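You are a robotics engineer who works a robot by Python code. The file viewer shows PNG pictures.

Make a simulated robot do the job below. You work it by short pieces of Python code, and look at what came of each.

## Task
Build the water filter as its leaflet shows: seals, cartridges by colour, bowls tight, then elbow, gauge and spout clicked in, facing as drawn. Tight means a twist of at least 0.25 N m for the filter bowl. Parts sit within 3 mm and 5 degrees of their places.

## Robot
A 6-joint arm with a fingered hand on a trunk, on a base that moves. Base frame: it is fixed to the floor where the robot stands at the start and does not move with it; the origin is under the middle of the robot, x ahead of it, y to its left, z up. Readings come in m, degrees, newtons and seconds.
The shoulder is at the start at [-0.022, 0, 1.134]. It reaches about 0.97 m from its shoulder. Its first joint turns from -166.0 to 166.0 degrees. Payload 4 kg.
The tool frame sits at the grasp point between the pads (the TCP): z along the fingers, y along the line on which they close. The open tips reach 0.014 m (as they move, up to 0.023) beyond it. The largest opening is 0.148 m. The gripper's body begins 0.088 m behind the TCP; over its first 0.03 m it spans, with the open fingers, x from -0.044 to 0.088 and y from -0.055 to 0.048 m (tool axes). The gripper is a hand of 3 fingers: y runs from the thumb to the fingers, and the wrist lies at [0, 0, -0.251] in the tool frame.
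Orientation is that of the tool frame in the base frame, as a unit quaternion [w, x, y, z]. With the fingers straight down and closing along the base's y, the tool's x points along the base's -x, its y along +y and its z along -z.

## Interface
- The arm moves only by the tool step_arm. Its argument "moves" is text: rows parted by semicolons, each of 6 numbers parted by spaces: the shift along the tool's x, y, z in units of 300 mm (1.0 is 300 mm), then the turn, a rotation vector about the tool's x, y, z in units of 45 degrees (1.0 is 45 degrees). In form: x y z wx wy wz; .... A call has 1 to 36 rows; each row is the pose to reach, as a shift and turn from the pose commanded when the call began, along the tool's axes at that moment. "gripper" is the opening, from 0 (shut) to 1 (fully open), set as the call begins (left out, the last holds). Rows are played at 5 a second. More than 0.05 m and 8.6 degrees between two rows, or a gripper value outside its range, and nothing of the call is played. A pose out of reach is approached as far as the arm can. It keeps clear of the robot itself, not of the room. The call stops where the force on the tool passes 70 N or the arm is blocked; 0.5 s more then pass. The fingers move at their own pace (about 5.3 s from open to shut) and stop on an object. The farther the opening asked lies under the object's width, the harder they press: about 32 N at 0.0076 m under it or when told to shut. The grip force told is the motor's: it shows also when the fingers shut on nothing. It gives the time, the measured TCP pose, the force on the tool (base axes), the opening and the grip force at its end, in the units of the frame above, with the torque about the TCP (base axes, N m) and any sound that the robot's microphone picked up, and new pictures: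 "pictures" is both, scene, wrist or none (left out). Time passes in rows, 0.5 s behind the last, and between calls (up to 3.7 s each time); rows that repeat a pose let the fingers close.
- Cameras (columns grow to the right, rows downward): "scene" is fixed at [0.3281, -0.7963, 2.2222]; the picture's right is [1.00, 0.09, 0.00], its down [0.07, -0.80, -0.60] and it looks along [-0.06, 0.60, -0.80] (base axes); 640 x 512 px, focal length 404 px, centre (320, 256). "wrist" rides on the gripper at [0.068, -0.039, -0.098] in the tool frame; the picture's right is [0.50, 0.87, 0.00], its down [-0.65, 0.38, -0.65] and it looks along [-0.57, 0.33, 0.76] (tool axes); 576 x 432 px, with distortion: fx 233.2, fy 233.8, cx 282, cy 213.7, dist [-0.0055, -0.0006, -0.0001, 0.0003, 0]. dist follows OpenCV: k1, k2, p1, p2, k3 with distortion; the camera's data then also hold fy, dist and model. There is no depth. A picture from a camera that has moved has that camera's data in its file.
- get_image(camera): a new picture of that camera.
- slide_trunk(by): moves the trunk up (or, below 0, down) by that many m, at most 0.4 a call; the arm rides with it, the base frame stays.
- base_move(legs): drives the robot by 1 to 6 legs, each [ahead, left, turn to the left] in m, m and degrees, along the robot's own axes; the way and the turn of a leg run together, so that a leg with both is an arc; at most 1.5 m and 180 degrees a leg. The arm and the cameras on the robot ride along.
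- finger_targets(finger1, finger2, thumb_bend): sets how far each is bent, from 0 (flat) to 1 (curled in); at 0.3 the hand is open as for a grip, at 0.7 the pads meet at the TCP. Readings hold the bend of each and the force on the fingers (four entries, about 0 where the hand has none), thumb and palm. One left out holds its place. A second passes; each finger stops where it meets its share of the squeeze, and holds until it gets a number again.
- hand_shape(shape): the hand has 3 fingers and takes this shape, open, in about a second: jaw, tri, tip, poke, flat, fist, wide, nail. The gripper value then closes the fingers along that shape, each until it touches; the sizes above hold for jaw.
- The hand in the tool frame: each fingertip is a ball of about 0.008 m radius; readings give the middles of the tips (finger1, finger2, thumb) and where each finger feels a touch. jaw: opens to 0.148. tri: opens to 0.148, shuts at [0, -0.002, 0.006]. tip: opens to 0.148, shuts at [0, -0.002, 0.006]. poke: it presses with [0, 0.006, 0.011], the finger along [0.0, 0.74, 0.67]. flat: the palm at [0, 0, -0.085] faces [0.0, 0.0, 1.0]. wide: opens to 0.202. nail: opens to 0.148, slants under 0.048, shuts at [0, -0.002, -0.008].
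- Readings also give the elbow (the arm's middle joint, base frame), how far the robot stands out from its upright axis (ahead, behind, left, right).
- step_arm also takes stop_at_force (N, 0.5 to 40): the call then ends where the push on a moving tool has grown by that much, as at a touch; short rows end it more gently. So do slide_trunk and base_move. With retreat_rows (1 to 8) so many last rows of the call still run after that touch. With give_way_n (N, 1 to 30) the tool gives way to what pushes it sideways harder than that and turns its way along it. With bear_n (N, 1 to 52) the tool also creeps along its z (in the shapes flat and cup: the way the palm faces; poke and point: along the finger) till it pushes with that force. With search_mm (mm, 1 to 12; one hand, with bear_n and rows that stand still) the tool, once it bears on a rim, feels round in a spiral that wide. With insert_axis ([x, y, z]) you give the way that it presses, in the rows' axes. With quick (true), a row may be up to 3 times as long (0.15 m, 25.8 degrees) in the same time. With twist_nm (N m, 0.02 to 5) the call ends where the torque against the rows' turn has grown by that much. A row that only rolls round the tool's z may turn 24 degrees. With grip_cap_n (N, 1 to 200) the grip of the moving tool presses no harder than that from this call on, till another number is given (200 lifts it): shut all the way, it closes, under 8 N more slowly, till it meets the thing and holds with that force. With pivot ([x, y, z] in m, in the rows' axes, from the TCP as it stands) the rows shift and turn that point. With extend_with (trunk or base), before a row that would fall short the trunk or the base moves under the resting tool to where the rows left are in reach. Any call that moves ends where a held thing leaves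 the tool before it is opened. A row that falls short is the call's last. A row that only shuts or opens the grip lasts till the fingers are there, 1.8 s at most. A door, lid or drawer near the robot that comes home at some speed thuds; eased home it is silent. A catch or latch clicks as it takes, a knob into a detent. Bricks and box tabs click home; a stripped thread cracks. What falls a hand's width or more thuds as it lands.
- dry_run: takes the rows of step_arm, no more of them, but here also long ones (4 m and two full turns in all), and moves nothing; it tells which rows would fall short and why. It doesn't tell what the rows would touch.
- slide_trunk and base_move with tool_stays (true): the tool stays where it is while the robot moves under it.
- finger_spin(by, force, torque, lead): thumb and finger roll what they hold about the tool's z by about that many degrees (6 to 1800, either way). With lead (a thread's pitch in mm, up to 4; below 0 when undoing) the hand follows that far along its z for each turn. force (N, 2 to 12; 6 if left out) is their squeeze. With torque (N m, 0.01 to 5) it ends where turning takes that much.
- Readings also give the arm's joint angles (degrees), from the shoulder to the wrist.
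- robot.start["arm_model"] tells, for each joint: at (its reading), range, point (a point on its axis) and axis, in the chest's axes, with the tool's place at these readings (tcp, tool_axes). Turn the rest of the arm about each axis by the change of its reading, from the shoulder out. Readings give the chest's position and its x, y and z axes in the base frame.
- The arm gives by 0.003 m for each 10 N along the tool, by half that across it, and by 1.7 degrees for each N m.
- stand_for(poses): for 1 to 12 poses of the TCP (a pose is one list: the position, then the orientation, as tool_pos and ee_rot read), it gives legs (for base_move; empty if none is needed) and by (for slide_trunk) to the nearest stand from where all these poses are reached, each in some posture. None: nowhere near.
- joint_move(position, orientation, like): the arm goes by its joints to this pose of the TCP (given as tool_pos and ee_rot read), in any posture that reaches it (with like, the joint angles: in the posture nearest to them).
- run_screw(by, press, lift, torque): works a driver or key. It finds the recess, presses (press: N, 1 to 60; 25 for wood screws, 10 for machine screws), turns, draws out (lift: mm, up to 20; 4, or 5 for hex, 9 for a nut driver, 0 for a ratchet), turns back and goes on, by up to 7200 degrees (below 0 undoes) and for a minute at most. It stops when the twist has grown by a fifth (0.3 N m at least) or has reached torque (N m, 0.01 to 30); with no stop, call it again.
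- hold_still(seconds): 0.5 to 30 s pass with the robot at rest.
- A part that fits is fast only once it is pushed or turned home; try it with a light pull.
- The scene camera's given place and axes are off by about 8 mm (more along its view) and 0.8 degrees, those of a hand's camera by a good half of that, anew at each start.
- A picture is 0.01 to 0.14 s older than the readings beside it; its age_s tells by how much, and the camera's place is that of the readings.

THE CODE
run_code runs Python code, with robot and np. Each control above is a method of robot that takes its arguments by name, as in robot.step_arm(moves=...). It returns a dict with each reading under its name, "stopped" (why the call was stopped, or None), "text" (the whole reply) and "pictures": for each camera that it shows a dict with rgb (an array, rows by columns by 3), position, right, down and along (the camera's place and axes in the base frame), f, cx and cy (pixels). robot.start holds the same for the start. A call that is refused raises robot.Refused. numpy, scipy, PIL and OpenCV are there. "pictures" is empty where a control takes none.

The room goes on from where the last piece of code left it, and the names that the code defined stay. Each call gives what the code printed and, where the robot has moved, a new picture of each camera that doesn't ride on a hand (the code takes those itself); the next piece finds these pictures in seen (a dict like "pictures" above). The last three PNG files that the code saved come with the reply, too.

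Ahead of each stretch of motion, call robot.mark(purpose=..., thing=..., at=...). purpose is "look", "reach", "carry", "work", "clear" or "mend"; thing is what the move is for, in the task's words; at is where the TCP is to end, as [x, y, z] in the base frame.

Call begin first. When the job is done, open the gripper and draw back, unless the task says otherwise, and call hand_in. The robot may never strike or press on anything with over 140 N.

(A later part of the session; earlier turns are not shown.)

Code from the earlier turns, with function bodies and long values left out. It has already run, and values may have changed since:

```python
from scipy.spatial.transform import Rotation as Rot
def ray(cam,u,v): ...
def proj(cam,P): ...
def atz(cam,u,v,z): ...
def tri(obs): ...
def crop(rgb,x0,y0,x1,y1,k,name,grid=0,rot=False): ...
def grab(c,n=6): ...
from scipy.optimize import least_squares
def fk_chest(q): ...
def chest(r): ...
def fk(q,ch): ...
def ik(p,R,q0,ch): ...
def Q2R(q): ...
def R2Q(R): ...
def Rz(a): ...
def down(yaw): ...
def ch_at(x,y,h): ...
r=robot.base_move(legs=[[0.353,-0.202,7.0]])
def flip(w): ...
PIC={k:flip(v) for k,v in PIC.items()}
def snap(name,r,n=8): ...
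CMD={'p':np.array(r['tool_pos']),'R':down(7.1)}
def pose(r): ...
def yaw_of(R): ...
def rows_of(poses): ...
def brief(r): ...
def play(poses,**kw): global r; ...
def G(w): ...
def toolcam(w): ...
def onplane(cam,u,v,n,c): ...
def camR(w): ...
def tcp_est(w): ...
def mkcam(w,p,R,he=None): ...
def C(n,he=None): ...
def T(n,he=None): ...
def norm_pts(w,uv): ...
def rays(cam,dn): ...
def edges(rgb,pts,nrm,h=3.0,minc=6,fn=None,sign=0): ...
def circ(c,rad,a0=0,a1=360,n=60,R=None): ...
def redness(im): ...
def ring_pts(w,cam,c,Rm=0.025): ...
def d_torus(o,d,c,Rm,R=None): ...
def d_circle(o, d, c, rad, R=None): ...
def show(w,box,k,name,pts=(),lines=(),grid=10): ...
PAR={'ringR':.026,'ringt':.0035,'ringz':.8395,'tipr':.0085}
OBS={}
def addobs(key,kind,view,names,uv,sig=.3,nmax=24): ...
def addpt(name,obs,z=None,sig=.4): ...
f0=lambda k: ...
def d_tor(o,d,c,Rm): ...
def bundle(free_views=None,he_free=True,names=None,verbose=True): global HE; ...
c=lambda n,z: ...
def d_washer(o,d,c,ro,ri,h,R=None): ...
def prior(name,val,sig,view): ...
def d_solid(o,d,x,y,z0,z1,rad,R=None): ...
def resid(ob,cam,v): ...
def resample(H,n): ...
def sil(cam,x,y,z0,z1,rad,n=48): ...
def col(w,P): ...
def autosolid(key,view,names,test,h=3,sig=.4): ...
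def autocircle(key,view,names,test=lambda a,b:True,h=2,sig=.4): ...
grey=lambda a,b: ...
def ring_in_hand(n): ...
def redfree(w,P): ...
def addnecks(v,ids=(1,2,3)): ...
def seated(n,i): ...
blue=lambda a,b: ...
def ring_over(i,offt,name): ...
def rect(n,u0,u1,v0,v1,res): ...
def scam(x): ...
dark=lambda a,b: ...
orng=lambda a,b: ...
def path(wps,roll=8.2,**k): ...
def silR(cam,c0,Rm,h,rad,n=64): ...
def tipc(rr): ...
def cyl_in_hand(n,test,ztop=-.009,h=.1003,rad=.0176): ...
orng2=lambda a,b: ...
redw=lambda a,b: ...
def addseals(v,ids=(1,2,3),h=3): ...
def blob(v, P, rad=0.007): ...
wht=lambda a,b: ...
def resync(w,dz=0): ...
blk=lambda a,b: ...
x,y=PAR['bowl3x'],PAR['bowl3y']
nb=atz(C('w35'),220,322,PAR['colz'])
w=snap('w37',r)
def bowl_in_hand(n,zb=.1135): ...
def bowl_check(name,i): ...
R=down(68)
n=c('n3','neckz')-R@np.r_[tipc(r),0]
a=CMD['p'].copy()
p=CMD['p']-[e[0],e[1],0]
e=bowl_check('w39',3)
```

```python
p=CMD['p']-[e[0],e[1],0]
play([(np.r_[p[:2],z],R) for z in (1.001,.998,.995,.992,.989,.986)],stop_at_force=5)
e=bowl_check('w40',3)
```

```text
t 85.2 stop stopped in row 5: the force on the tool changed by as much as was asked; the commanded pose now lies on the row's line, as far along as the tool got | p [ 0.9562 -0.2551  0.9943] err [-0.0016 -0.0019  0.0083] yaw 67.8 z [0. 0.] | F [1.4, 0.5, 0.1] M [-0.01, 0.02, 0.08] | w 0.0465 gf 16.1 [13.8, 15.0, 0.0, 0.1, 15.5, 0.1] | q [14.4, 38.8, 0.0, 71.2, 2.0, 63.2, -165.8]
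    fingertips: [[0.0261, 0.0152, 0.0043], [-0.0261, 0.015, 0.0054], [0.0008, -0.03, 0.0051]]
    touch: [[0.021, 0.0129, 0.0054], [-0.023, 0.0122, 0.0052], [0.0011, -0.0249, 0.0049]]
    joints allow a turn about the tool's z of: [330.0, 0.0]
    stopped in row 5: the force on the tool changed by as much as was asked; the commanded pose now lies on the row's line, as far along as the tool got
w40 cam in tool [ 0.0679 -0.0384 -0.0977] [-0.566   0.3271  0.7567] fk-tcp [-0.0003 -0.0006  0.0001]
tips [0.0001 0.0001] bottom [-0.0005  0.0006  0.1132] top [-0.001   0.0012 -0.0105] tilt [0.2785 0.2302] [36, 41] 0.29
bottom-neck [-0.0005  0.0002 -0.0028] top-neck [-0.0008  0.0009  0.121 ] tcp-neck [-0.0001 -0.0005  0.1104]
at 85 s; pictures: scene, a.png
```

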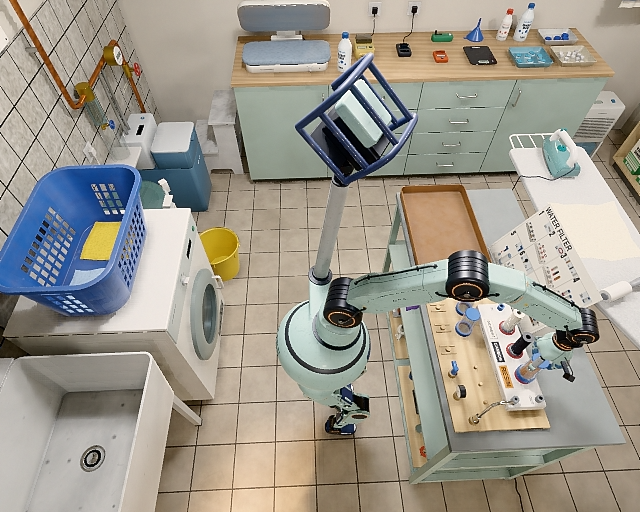

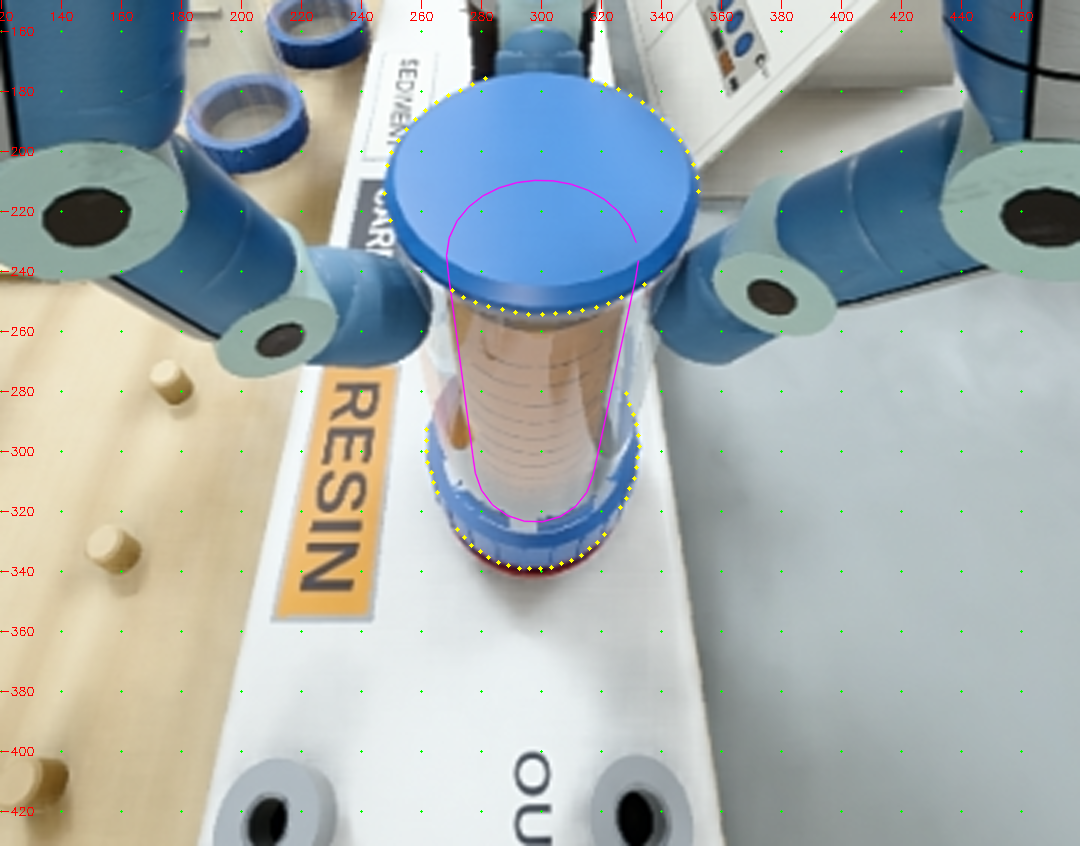

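```python
resync(PIC['w40']);CMD['p'][2]=.9943
robot.mark(purpose='work',thing='filter bowl',at=[PAR['n3x'],PAR['n3y'],0.988])
def turn(y0,steps,**kw):
    p=CMD['p'].copy();ys=y0-np.cumsum(steps)
    play([(p,down(a_)) for a_ in ys],**kw)
    CMD['p'][2]=r['tool_pos'][2]-.0003*r['wrist_force'][2]
    if r['stopped']:
        y=yaw_of(pose(r)[1]);y=y0-((y0-y+5)%360-5);CMD['R']=down(y);return y
    return ys[-1]
Y=turn(68,[4,10]+[16]*10,bear_n=5,twist_nm=0.2)
w=snap('w41',r);bowl_in_hand('w41');crop(w['rgb'],0,0,576,432,2,'a.png',20)
```

```text
resync [-0.0015 -0.0018  0.0088]
t 88.1 stop None | p [ 0.955  -0.2542  0.9935] err [-0.0013  0.0008 -0.0008] yaw -106.1 z [-0.002 -0.004] | F [-0.6, -0.5, 3.9] M [0.02, 0.03, 0.02] | w 0.0469 gf 15.8 [13.3, 15.0, 0.1, 0.0, 16.5, 0.0] | q [14.2, 38.8, 0.0, 71.4, 1.7, 62.9, 8.5]
    fingertips: [[0.0261, 0.0152, 0.0043], [-0.0261, 0.015, 0.0054], [0.0008, -0.03, 0.0051]]
    touch: [[0.0203, 0.0133, 0.0053], [-0.0231, 0.0127, 0.0051], [0.0015, -0.0243, 0.0047]]
    joints allow a turn about the tool's z of: [160.0, -180.0]
w41 cam in tool [ 0.0691 -0.038  -0.0969] [-0.5657  0.3264  0.7572] fk-tcp [ 0.0007 -0.0006 -0.0001]
tips [0.0001 0.0001] bottom [-0.0003  0.0006  0.113 ] top [-0.0011  0.001  -0.0107] tilt [0.1843 0.3737] [33, 42] 0.31
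at 88 s; pictures: scene, a.png
```

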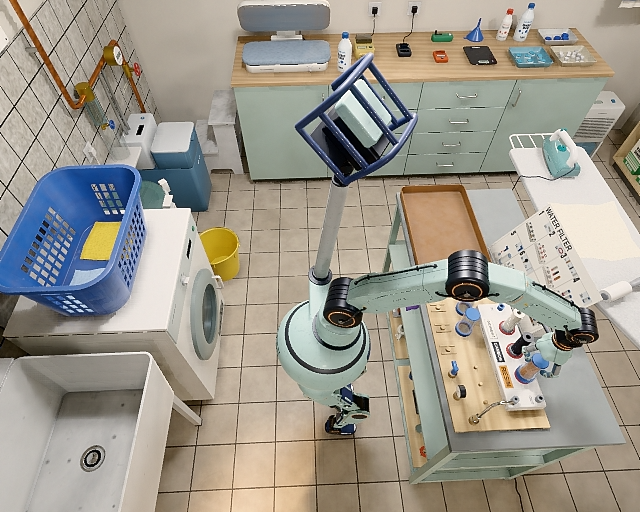

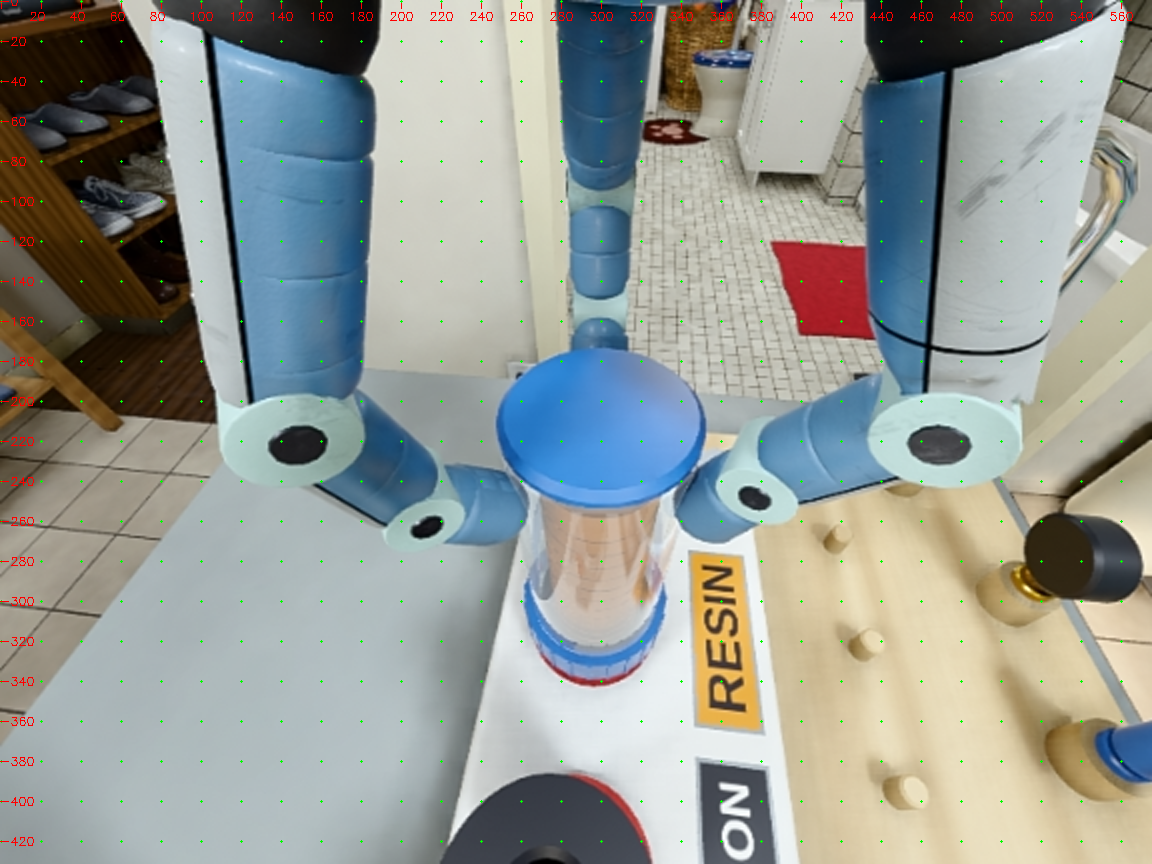

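```python
Y=turn(Y,[6]+[12]*12+[6],bear_n=5,twist_nm=0.2)
w=snap('w42',r);bowl_in_hand('w42');crop(w['rgb'],0,0,576,432,2,'a.png',20);print(Y,tcp_est(w)[0],fk(r['joint angles'],chest(r))[0])
```

```text
t 91.3 stop None | p [ 0.9562 -0.2544  0.9916] err [-0.0001  0.0006 -0.0007] yaw 97.9 z [-0.0013 -0.0015] | F [0.3, 0.2, 5.0] M [0.03, 0.0, 0.05] | w 0.0469 gf 16.1 [13.6, 15.0, 0.0, 0.0, 16.3, 0.1] | q [14.3, 39.0, 0.0, 71.3, 1.9, 62.9, 164.3]
    fingertips: [[0.0261, 0.0152, 0.0043], [-0.027, 0.0148, 0.0055], [0.0008, -0.03, 0.0051]]
    touch: [[0.0214, 0.013, 0.0053], [-0.0235, 0.0115, 0.005], [0.0009, -0.0259, 0.0049]]
    joints allow a turn about the tool's z of: [0.0, -330.0]
w42 cam in tool [ 0.0673 -0.0394 -0.0978] [-0.5666  0.3253  0.7569] fk-tcp [-0.0001 -0.0007  0.0002]
tips [-0.0003  0.0003] bottom [-0.0007  0.0005  0.1121] top [-0.0007  0.0008 -0.0116] tilt [ 0.1427 -0.0191] [38, 44] 0.3
-262 [ 0.9568 -0.2539  0.9922] [ 0.9561 -0.2551  0.9918]
at 91 s; pictures: scene, a.png
```

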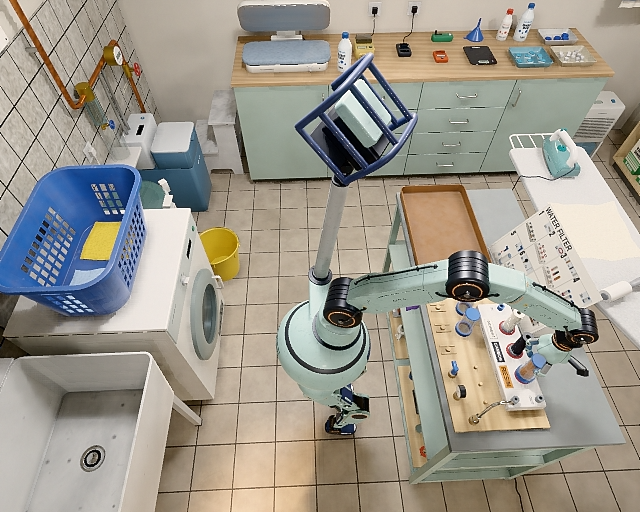

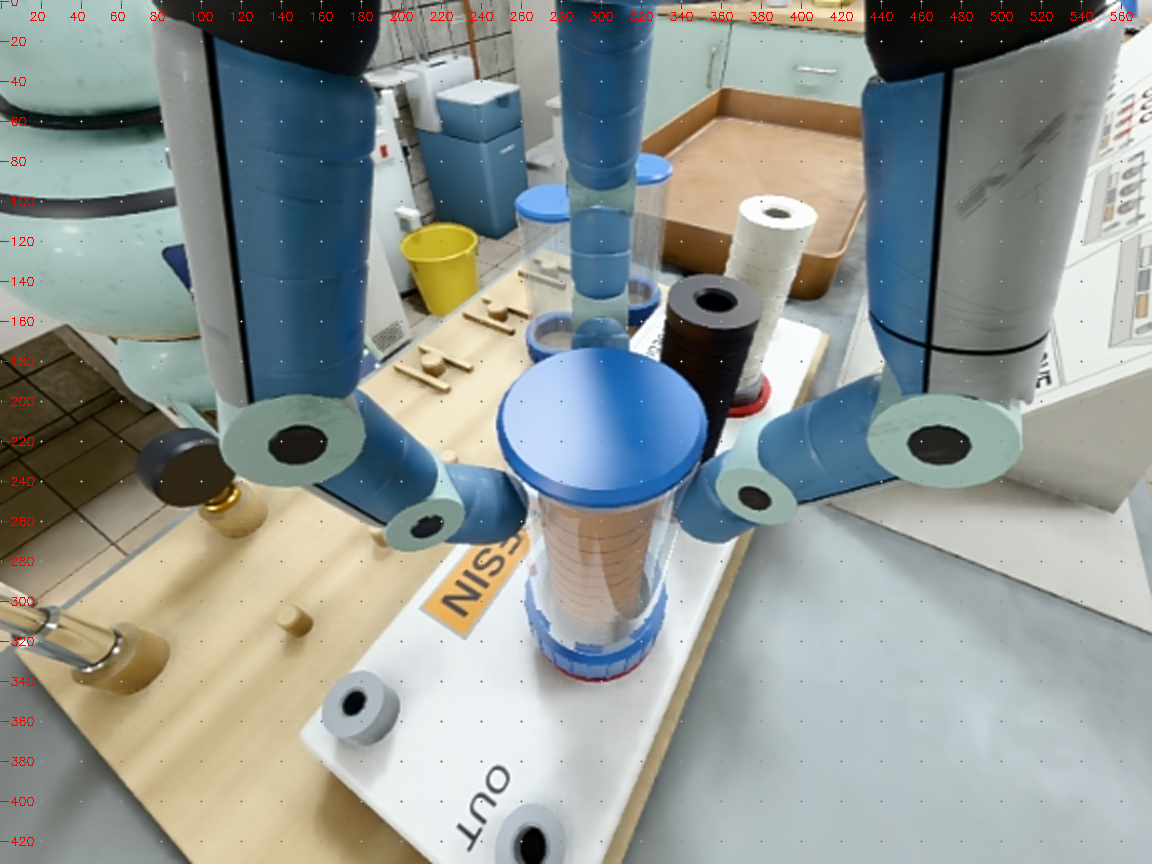

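```python
def rewind(y0,y1):
    p=CMD['p'].copy();n=int(np.ceil((y1-y0)/23))+1;wt=np.array([.5]+[1]*(n-2)+[.5]);ys=y0+np.cumsum(wt)/wt.sum()*(y1-y0)
    play([(p,down(y0))]+[(p,down(a_)) for a_ in ys],gripper=G(0.058))
    play([(p,down(y1))]*2,gripper=0)
    return y1
Y=rewind(Y,68)
w=snap('w43',r);bowl_in_hand('w43')
Y=turn(Y,[6]+[12]*13+[6],bear_n=5,twist_nm=0.2)
w=snap('w44',r);bowl_in_hand('w44');crop(w['rgb'],0,0,576,432,2,'a.png',20);print(Y,tcp_est(w)[0],fk(r['joint angles'],chest(r))[0])
```

```text
t 96.1 stop None | p [ 0.9565 -0.2546  0.99  ] err [ 0.0002  0.0004 -0.0001] yaw 68.2 z [0.0017 0.0011] | F [0.2, -0.4, 0.0] M [0.02, -0.01, 0.0] | w 0.0583 gf 0.1 [0.1, 0.0, 0.0, 0.1, 0.0, 0.0] | q [14.4, 39.0, 0.0, 71.4, 2.1, 62.7, -166.2]
    fingertips: [[0.0311, 0.0188, 0.0065], [-0.0312, 0.0178, 0.0055], [0.0003, -0.0369, 0.0057]]
    joints allow a turn about the tool's z of: [330.0, 0.0]
t 97.2 stop None | p [ 0.9567 -0.2546  0.9896] err [ 0.0004  0.0004 -0.0005] yaw 68.1 z [-0.0011  0.0017] | F [-0.2, -0.1, 0.7] M [0.01, 0.01, 0.04] | w 0.0466 gf 16.2 [13.1, 13.0, 0.0, 0.0, 13.6, 0.0] | q [14.3, 39.1, 0.0, 71.4, 2.1, 62.7, -166.2]
    mean force: [0.44, -0.03, 0.21]
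    fingertips: [[0.0271, 0.0148, 0.0049], [-0.0256, 0.0149, 0.0047], [-0.0001, -0.0305, 0.0046]]
    touch: [[0.0222, 0.0134, 0.0046], [-0.022, 0.0114, 0.0051], [0.0008, -0.0249, 0.004]]
    joints allow a turn about the tool's z of: [330.0, 0.0]
w43 cam in tool [ 0.0675 -0.0382 -0.0979] [-0.5657  0.3271  0.7569] fk-tcp [-0.0002  0.0002  0.0003]
tips [ 0.0007 -0.0002] bottom [-0.0002  0.0008  0.1098] top [ 0.0014  0.0002 -0.0139] tilt [-0.2706 -0.7327] [37, 27] 0.26
t 100.7 stop None | p [ 0.9559 -0.2556  0.9885] err [-0.0004 -0.0006 -0.0016] yaw -100.0 z [ 0.0013 -0.0015] | F [-2.7, -0.5, 3.8] M [0.01, 0.05, 0.05] | w 0.0466 gf 16.0 [13.6, 14.2, 0.0, 0.0, 15.5, 0.0] | q [14.2, 39.1, 0.0, 71.7, 1.8, 62.2, 2.0]
    fingertips: [[0.0258, 0.0147, 0.0047], [-0.0256, 0.0149, 0.0047], [-0.0001, -0.0305, 0.0046]]
    touch: [[0.0211, 0.013, 0.0049], [-0.022, 0.0122, 0.0047], [0.001, -0.0252, 0.0044]]
    joints allow a turn about the tool's z of: [170.0, -170.0]
w44 cam in tool [ 0.0706 -0.0399 -0.0978] [-0.5676  0.329   0.7548] fk-tcp [ 0.      0.0024 -0.0001]
tips [ 0.     -0.0006] bottom [-0.0001  0.0006  0.1095] top [ 0.0009  0.     -0.0142] tilt [-0.2645 -0.4848] [33, 30] 0.24
-100 [ 0.9553 -0.2543  0.9891] [ 0.9559 -0.2532  0.9884]
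at 101 s; pictures: scene, a.png
```

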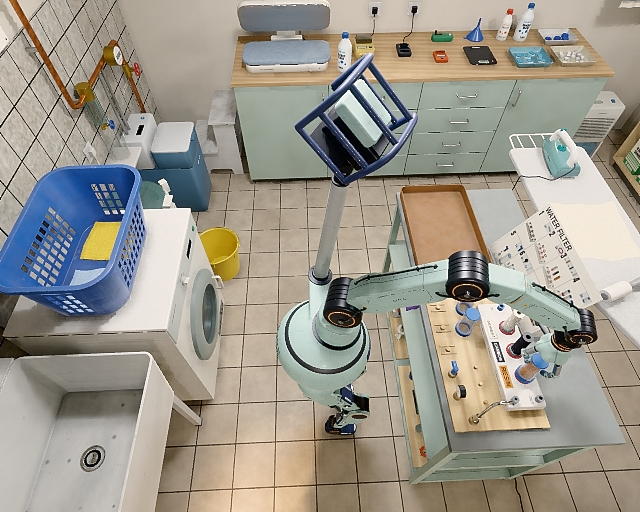

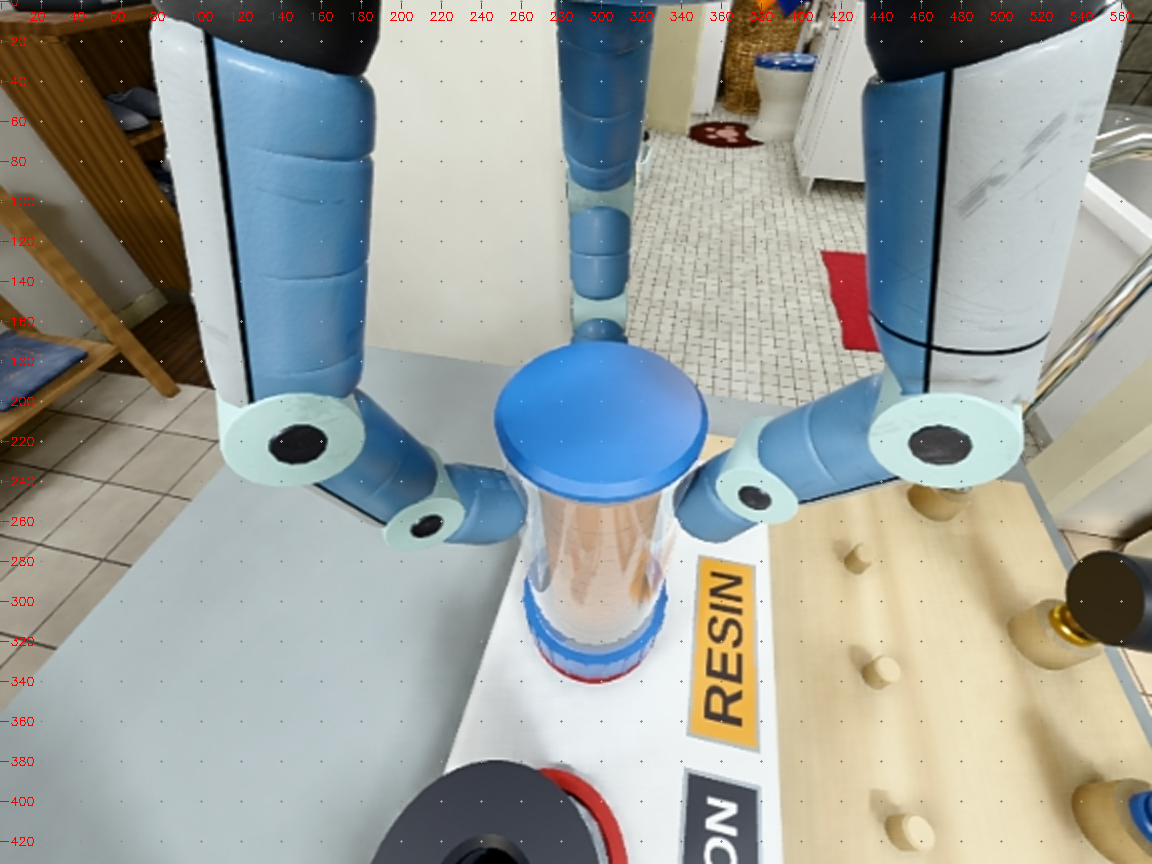

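```python
Y=turn(Y,[6]+[12]*12+[8,4],bear_n=5,twist_nm=0.2)
w=snap('w45',r);bowl_in_hand('w45');crop(w['rgb'],0,0,576,432,2,'a.png',20);print(Y,tcp_est(w)[0],fk(r['joint angles'],chest(r))[0])
crop(grab('scene',4)['rgb'],490,320,570,400,12,'b.png')
```

```text
t 104.1 stop None | p [ 0.9563 -0.255   0.9872] err [-0.      0.     -0.0002] yaw 98.3 z [0.0056 0.0004] | F [-0.4, -0.9, 4.2] M [-0.03, -0.02, 0.05] | w 0.0467 gf 16.6 [14.2, 14.9, 0.0, 0.0, 15.3, 0.0] | q [14.3, 39.1, 0.0, 72.0, 2.0, 61.8, 163.7]
    fingertips: [[0.0258, 0.0147, 0.0047], [-0.0256, 0.0149, 0.0047], [-0.0001, -0.0305, 0.0046]]
    touch: [[0.0222, 0.0123, 0.0047], [-0.0219, 0.012, 0.005], [0.0011, -0.0252, 0.0048]]
    joints allow a turn about the tool's z of: [0.0, -330.0]
w45 cam in tool [ 0.0665 -0.0402 -0.0961] [-0.5666  0.327   0.7563] fk-tcp [-0.0003  0.0015 -0.0007]
tips [ 0.     -0.0006] bottom [-0.0004  0.0012  0.1099] top [-0.0004  0.0008 -0.0138] tilt [-0.1868 -0.0085] [38, 43] 0.31
-262 [ 0.9572 -0.254   0.987 ] [ 0.956  -0.2535  0.9865]
at 104 s; pictures: scene, a.png, b.png
```

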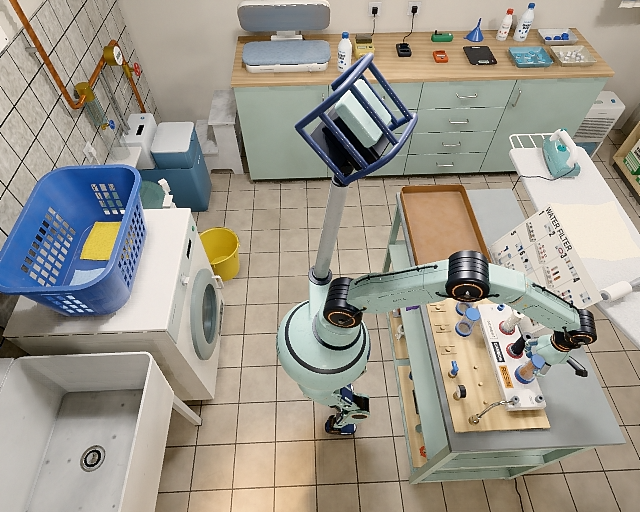

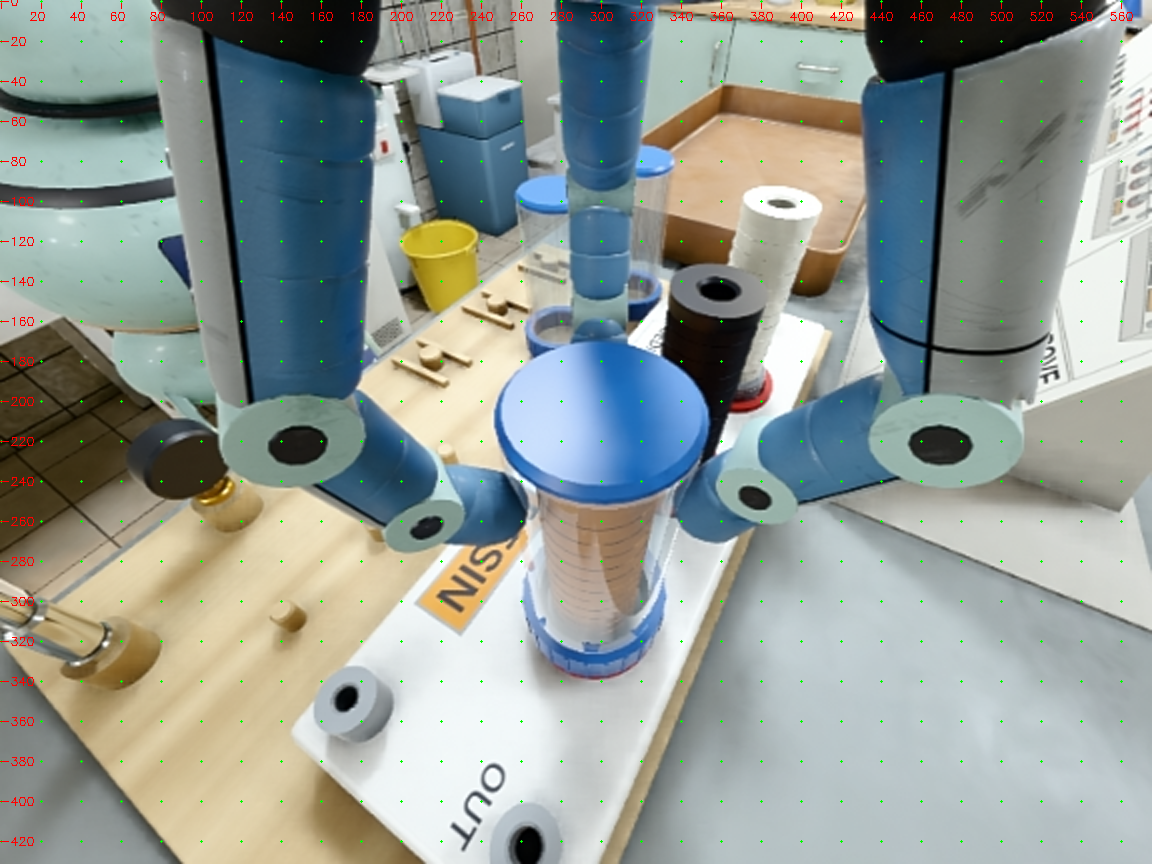

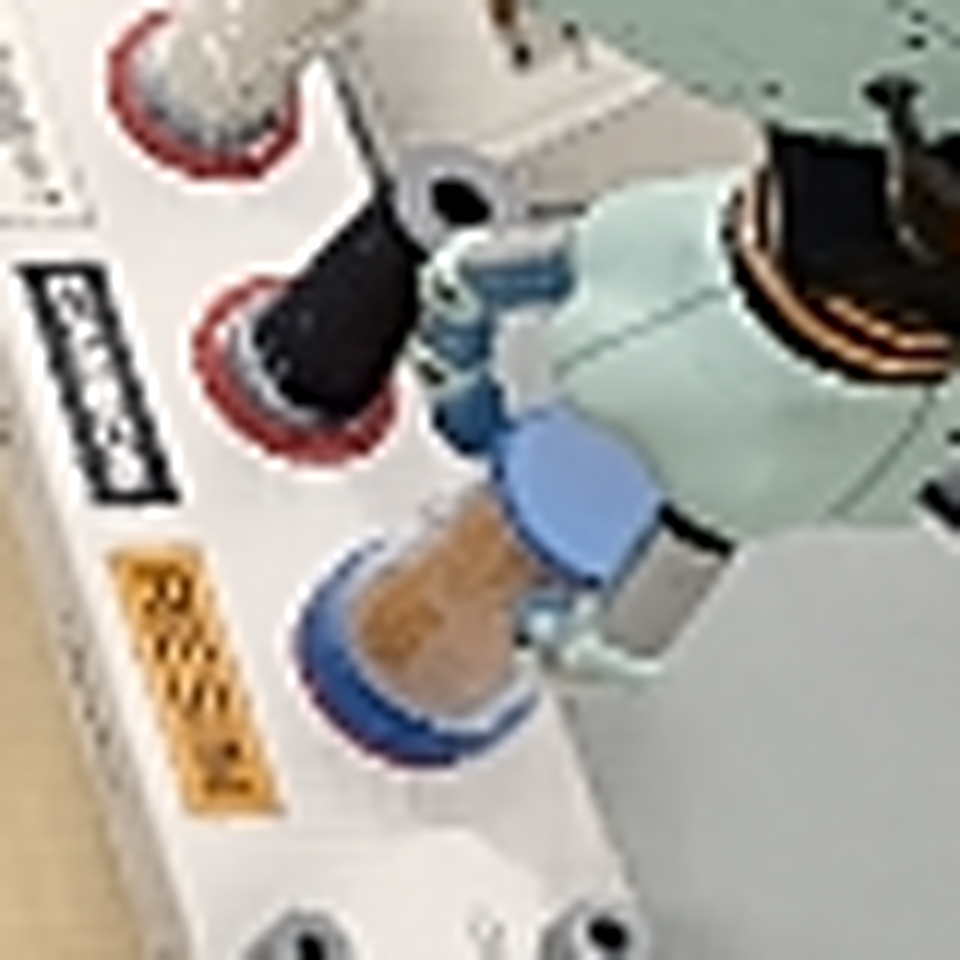

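```python
Y=rewind(Y,68)
w=snap('w46',r);bowl_in_hand('w46',.108)
Y=turn(Y,[5]+[10]*32+[5],bear_n=5,twist_nm=0.17)
w=snap('w47',r);bowl_in_hand('w47',.108);crop(w['rgb'],0,0,576,432,2,'a.png',20);print(Y,tcp_est(w)[0],fk(r['joint angles'],chest(r))[0])
```

```text
t 108.6 stop None | p [ 0.9559 -0.253   0.985 ] err [-0.0004  0.002  -0.0009] yaw 68.2 z [0.0033 0.0022] | F [1.0, 0.4, -0.5] M [0.01, -0.01, 0.02] | w 0.0584 gf 0.1 [0.0, 0.0, 0.0, 0.0, 0.0, 0.0] | q [14.3, 39.0, 0.0, 72.4, 2.2, 61.4, -166.4]
    fingertips: [[0.0318, 0.0182, 0.0054], [-0.032, 0.0172, 0.0057], [0.0005, -0.0366, 0.0044]]
    joints allow a turn about the tool's z of: [330.0, 0.0]
t 109.7 stop None | p [ 0.9562 -0.2544  0.9835] err [-0.0001  0.0006 -0.0024] yaw 68.1 z [0.0033 0.0022] | F [-0.6, -0.9, -0.1] M [0.0, 0.02, 0.02] | w 0.0452 gf 16.2 [14.0, 13.6, 0.0, 0.1, 14.0, 0.0] | q [14.3, 39.1, 0.0, 72.5, 2.2, 61.4, -166.2]
    mean force: [0.17, -0.1, 0.16]
    fingertips: [[0.0259, 0.0151, 0.0058], [-0.0252, 0.0143, 0.006], [-0.0002, -0.0313, 0.0057]]
    touch: [[0.0205, 0.0129, 0.0056], [-0.0205, 0.012, 0.0065], [0.0007, -0.0258, 0.0056]]
    joints allow a turn about the tool's z of: [330.0, 0.0]
w46 cam in tool [ 0.0682 -0.0384 -0.0977] [-0.5673  0.3254  0.7564] fk-tcp [-0.0004  0.0003  0.0009]
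tips [ 0.0006 -0.0012] bottom [-0.0003  0.0002  0.1066] top [ 0.0013 -0.0012 -0.0171] tilt [-0.6201 -0.7497] [37, 28] 0.29
t 116.9 stop None | p [ 0.9556 -0.253   0.981 ] err [-0.0007  0.002  -0.0049] yaw 98.1 z [0.0039 0.0045] | F [-0.4, -1.9, 4.8] M [-0.03, 0.04, 0.04] | w 0.0459 gf 16.1 [16.1, 15.3, 0.0, 0.0, 15.9, 0.1] | q [14.4, 39.4, 0.0, 72.5, 2.3, 61.0, 163.7]
    fingertips: [[0.0259, 0.0151, 0.0058], [-0.0268, 0.0147, 0.0052], [0.0002, -0.0296, 0.0041]]
    touch: [[0.0212, 0.0133, 0.0057], [-0.0226, 0.0119, 0.0057], [0.0012, -0.0248, 0.0051]]
    joints allow a turn about the tool's z of: [0.0, -330.0]
w47 cam in tool [ 0.069  -0.0395 -0.098 ] [-0.5649  0.3268  0.7577] fk-tcp [ 0.0007 -0.0024  0.0005]
tips [-0.0003  0.0004] bottom [-0.0003  0.0006  0.1067] top [-0.0009  0.0002 -0.0171] tilt [-0.1803  0.2468] [37, 47] 0.27
-262 [ 0.9563 -0.2534  0.9817] [ 0.9563 -0.2554  0.9815]
at 117 s; pictures: scene, a.png
```

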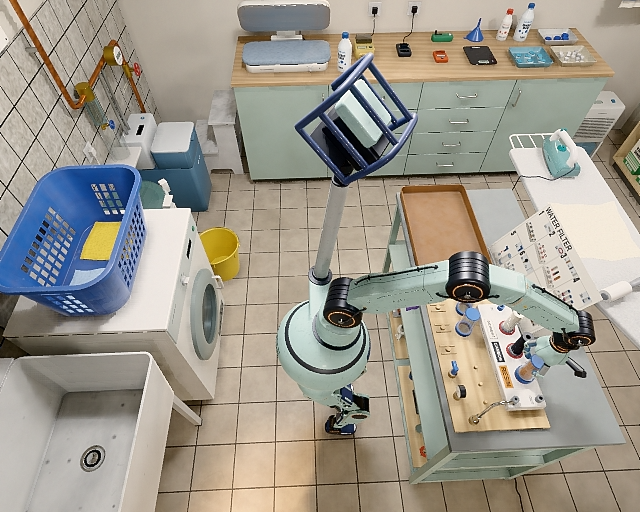

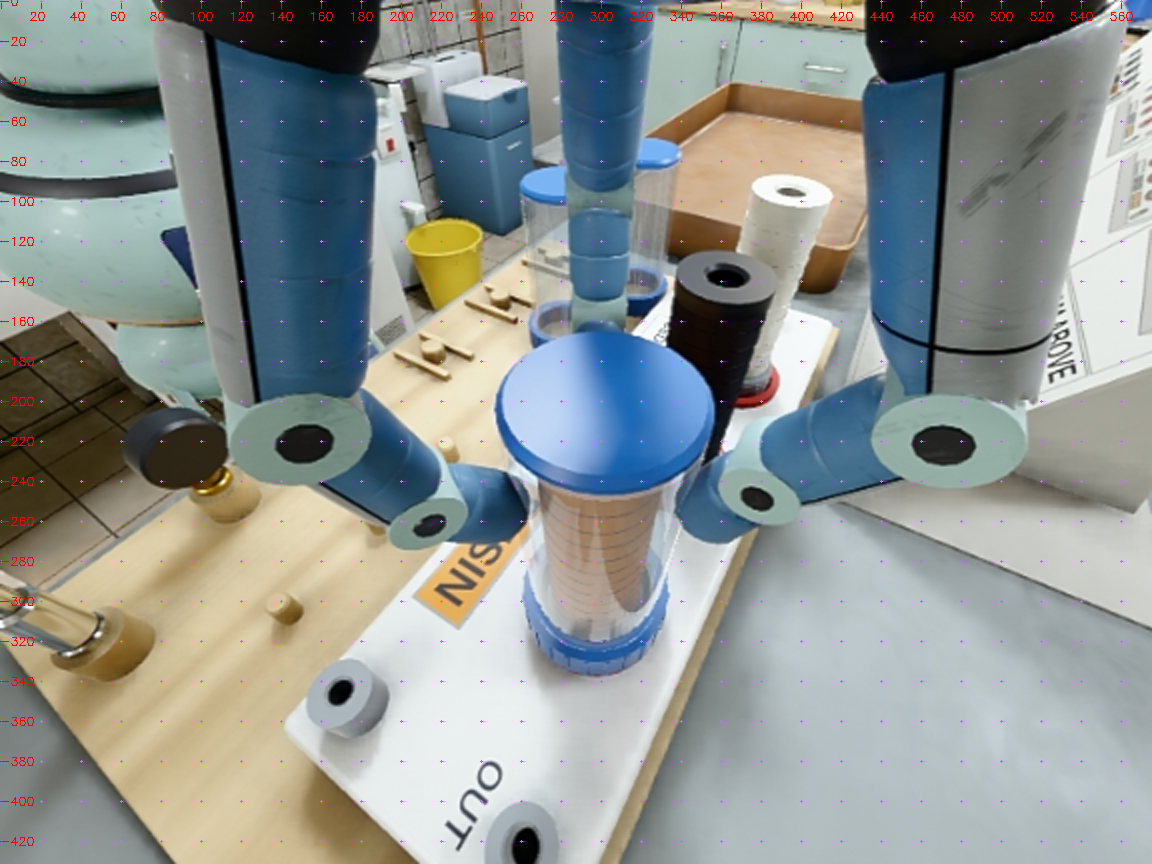

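```python
Y=rewind(Y,68)
CMD['p'][2]=r['tool_pos'][2]
Y=turn(Y,[3]+[6]*34,bear_n=4,twist_nm=0.17)
w=snap('w48',r);bowl_in_hand('w48',.104);crop(w['rgb'],0,0,576,432,2,'a.png',20);print(Y,tcp_est(w)[0],fk(r['joint angles'],chest(r))[0])
```

```text
t 121.8 stop None | p [ 0.9567 -0.254   0.9794] err [ 0.0004  0.001  -0.0002] yaw 68.4 z [-0.0028  0.0005] | F [0.3, 0.2, 0.2] M [0.01, 0.02, -0.02] | w 0.0579 gf 0.0 [0.1, 0.0, 0.1, 0.1, 0.1, 0.1] | q [14.3, 39.7, 0.0, 72.3, 2.0, 61.2, -166.4]
    fingertips: [[0.0325, 0.0177, 0.0064], [-0.032, 0.018, 0.0066], [0.0, -0.0368, 0.0056]]
    joints allow a turn about the tool's z of: [330.0, 0.0]
t 123.0 stop None | p [ 0.9566 -0.2547  0.979 ] err [ 0.0003  0.0003 -0.0006] yaw 68.2 z [0. 0.] | F [-0.1, 1.0, 0.8] M [0.0, 0.02, 0.05] | w 0.0457 gf 16.0 [13.8, 14.1, 0.0, 0.0, 13.8, 0.1] | q [14.2, 39.7, 0.0, 72.4, 2.0, 61.1, -166.2]
    mean force: [-0.08, -0.35, 0.04]
    fingertips: [[0.0265, 0.0152, 0.0057], [-0.0247, 0.0145, 0.0056], [0.0004, -0.03, 0.0046]]
    touch: [[0.0222, 0.0135, 0.0053], [-0.0213, 0.011, 0.0057], [0.0008, -0.0247, 0.0047]]
    joints allow a turn about the tool's z of: [330.0, 0.0]
t 127.4 stop stopped in row 20: the torque grew by the amount asked; the commanded pose is now the measured one | p [ 0.9573 -0.2549  0.9772] err [ 0.001   0.0001 -0.0018] yaw -38.4 z [0.0007 0.0019] | F [1.1, -0.1, 0.1] M [-0.01, 0.0, 0.16] | w 0.046 gf 16.2 [15.1, 14.4, 0.0, 0.0, 15.6, 0.0] | q [14.3, 40.0, 0.0, 72.0, 2.0, 61.1, -59.5]
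    fingertips: [[0.0269, 0.0147, 0.0055], [-0.0247, 0.0156, 0.0046], [0.0004, -0.03, 0.0046]]
    touch: [[0.0226, 0.0121, 0.0061], [-0.0216, 0.0124, 0.0054], [0.0006, -0.0248, 0.0052]]
    joints allow a turn about the tool's z of: [230.0, -110.0]
    stopped in row 20: the torque grew by the amount asked; the commanded pose is now the measured one
w48 cam in tool [ 0.0687 -0.0388 -0.0966] [-0.5671  0.3243  0.7571] fk-tcp [ 0.0006 -0.0005  0.0003]
tips [ 0.0008 -0.0001] bottom [ 0.0006 -0.0001  0.1004] top [ 0.0015 -0.0005 -0.0233] tilt [-0.2214 -0.3944] [29, 20] 0.22
-38.42865935745175 [ 0.9569 -0.2551  0.9772] [ 0.9579 -0.2554  0.9775]
at 127 s; pictures: scene, a.png
```

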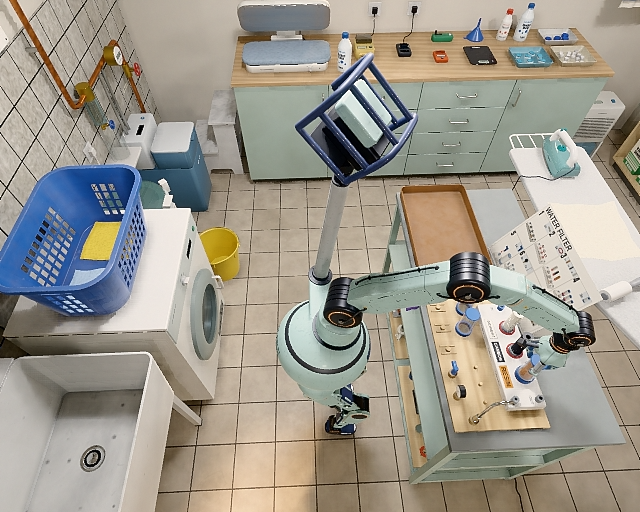

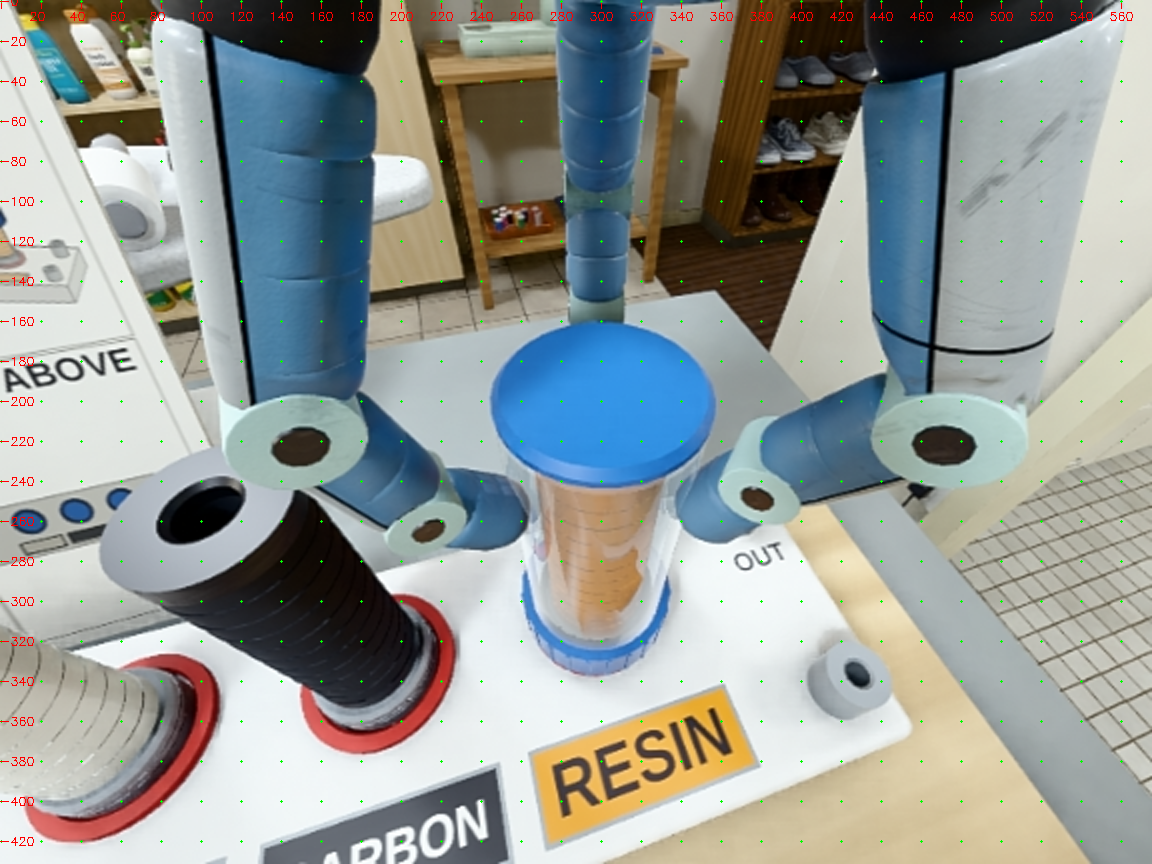

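```python
Y=turn(Y,[1.5]*6+[0,0],twist_nm=0.25)
print(Y)
```

```text
t 128.8 stop stopped in row 4: the torque grew by the amount asked; the commanded pose is now the measured one | p [ 0.9576 -0.2551  0.9772] err [ 0.0013 -0.0001  0.    ] yaw -41.8 z [-0.0037  0.0014] | F [-0.1, 0.3, 0.1] M [0.03, -0.01, 0.37] | w 0.046 gf 16.0 [15.8, 14.4, 0.0, 0.1, 16.3, 0.1] | q [14.3, 40.2, 0.0, 71.6, 2.0, 61.5, -56.3]
    fingertips: [[0.0269, 0.0147, 0.0055], [-0.0241, 0.0153, 0.0055], [0.0004, -0.03, 0.0046]]
    touch: [[0.0235, 0.012, 0.0053], [-0.0194, 0.0117, 0.0047], [0.0009, -0.0245, 0.0049]]
    joints allow a turn about the tool's z of: [220.0, -110.0]
    stopped in row 4: the torque grew by the amount asked; the commanded pose is now the measured one
-41.8362570770629
at 129 s; pictures: scene
```

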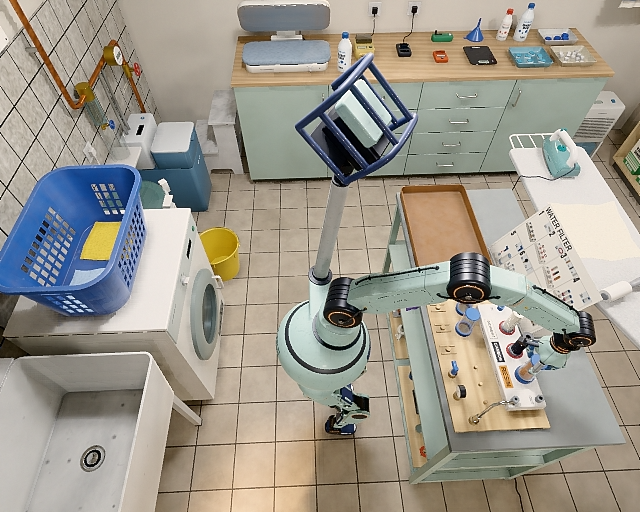

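```python
w=snap('w49',r);addseals('w49',(1,2));bundle(['w49'],False);resync(w)
a=CMD['p'].copy();CMD['R']=Rot.from_matrix([w['pose'][1],fk(r['joint angles'],chest(r))[1]]).mean().as_matrix();print(CMD['R'][:,2],yaw_of(CMD['R']))
robot.mark(purpose='clear',thing='filter bowl',at=[a[0],a[1],1.04])
play([(a,CMD['R'])],gripper=G(0.064))
x,y=PAR['bowl2x'],PAR['bowl2y'];R=down(8)
robot.mark(purpose='reach',thing='filter bowl',at=[x,y,0.945])
play(path([(np.r_[a[:2],1.055],down(-36)),([x+.04,y-.04,1.045],down(-2)),([x,y,1.01],R),([x,y,0.978],R)],step=0.034,blend=0.02))
def bowl_pre(name,i):
    w=snap(name,r)
    E=[autosolid(f'col{i}n',name,[f'bowl{i}x',f'bowl{i}y','boardz','colz','colr'],blue,h=3),autosolid(f'cap{i}n',name,[f'bowl{i}x',f'bowl{i}y','capz0','bowlz','capr'],blue,h=4)]
    bundle([name],False)
    show(w,(0,0,576,432),2,'a.png',[e for e in E if len(e)],[sil(C(name),PAR[f'n{j}x'],PAR[f'n{j}y'],.874,.874+.1237,PAR['capr'])[0] for j in (1,2,3) if j>i],grid=20)
    resync(w)
bowl_pre('w50',2)
```

```text
w49 cam in tool [ 0.0694 -0.0385 -0.0978] [-0.5662  0.3277  0.7563] fk-tcp [ 0.0007 -0.0002  0.0004]
w49 dp [ 0.   0.1 -0.8] [-0.08 -0.02  0.04] p [ 0.9571 -0.2547  0.977 ]

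worst [(0.3, 's2x', 'w49'), (0.2, 's1x', 'w49')]
resync [ 0.0008  0.0004 -0.0002]
[-0.0033 -0.     -1.    ] -41.70567690383424
t 129.8 stop None | p [ 0.9576 -0.2553  0.9772] err [ 0.0005 -0.0006  0.0002] yaw -42.5 z [-0.0026 -0.0011] | F [-0.3, 0.1, 0.1] M [0.01, -0.06, -0.01] | w 0.0646 gf 0.0 [0.1, 0.1, 0.0, 0.0, 0.1, 0.1] | q [14.3, 40.2, 0.0, 71.7, 2.0, 61.4, -55.6]
    mean force: [0.27, 0.12, 0.18]
    fingertips: [[0.0355, 0.0207, 0.0067], [-0.0346, 0.019, 0.0056], [0.0001, -0.0395, 0.0059]]
    joints allow a turn about the tool's z of: [220.0, -110.0]
t 132.7 stop None | p [ 0.7894 -0.0786  0.9781] err [0.0022 0.0029 0.0001] yaw 7.2 z [ 0.0042 -0.0037] | F [-0.6, -0.5, 0.7] M [0.03, 0.0, 0.01] | w 0.0646 gf 0.0 [0.0, 0.0, 0.0, 0.0, 0.1, 0.1] | q [-6.1, 18.3, 0.0, 111.7, -1.5, 42.7, -82.9]
    fingertips: [[0.0355, 0.0207, 0.0067], [-0.0346, 0.019, 0.0056], [0.0001, -0.0395, 0.0059]]
    joints allow a turn about the tool's z of: [250.0, -90.0]
w50 cam in tool [ 0.068  -0.0378 -0.0966] [-0.566   0.3269  0.7568] fk-tcp [ 0.     -0.001  -0.0001]
w50 dp [-0.1  0.5  0.6] [-0.12 -0.   -0.  ] p [ 0.7894 -0.0779  0.9787]

worst [(2.1, 'bowl2x', 'w50'), (1.6, 'bowl2x', 'w50')]
resync [0.0022 0.0036 0.0007]
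at 133 s; pictures: scene, a.png
```

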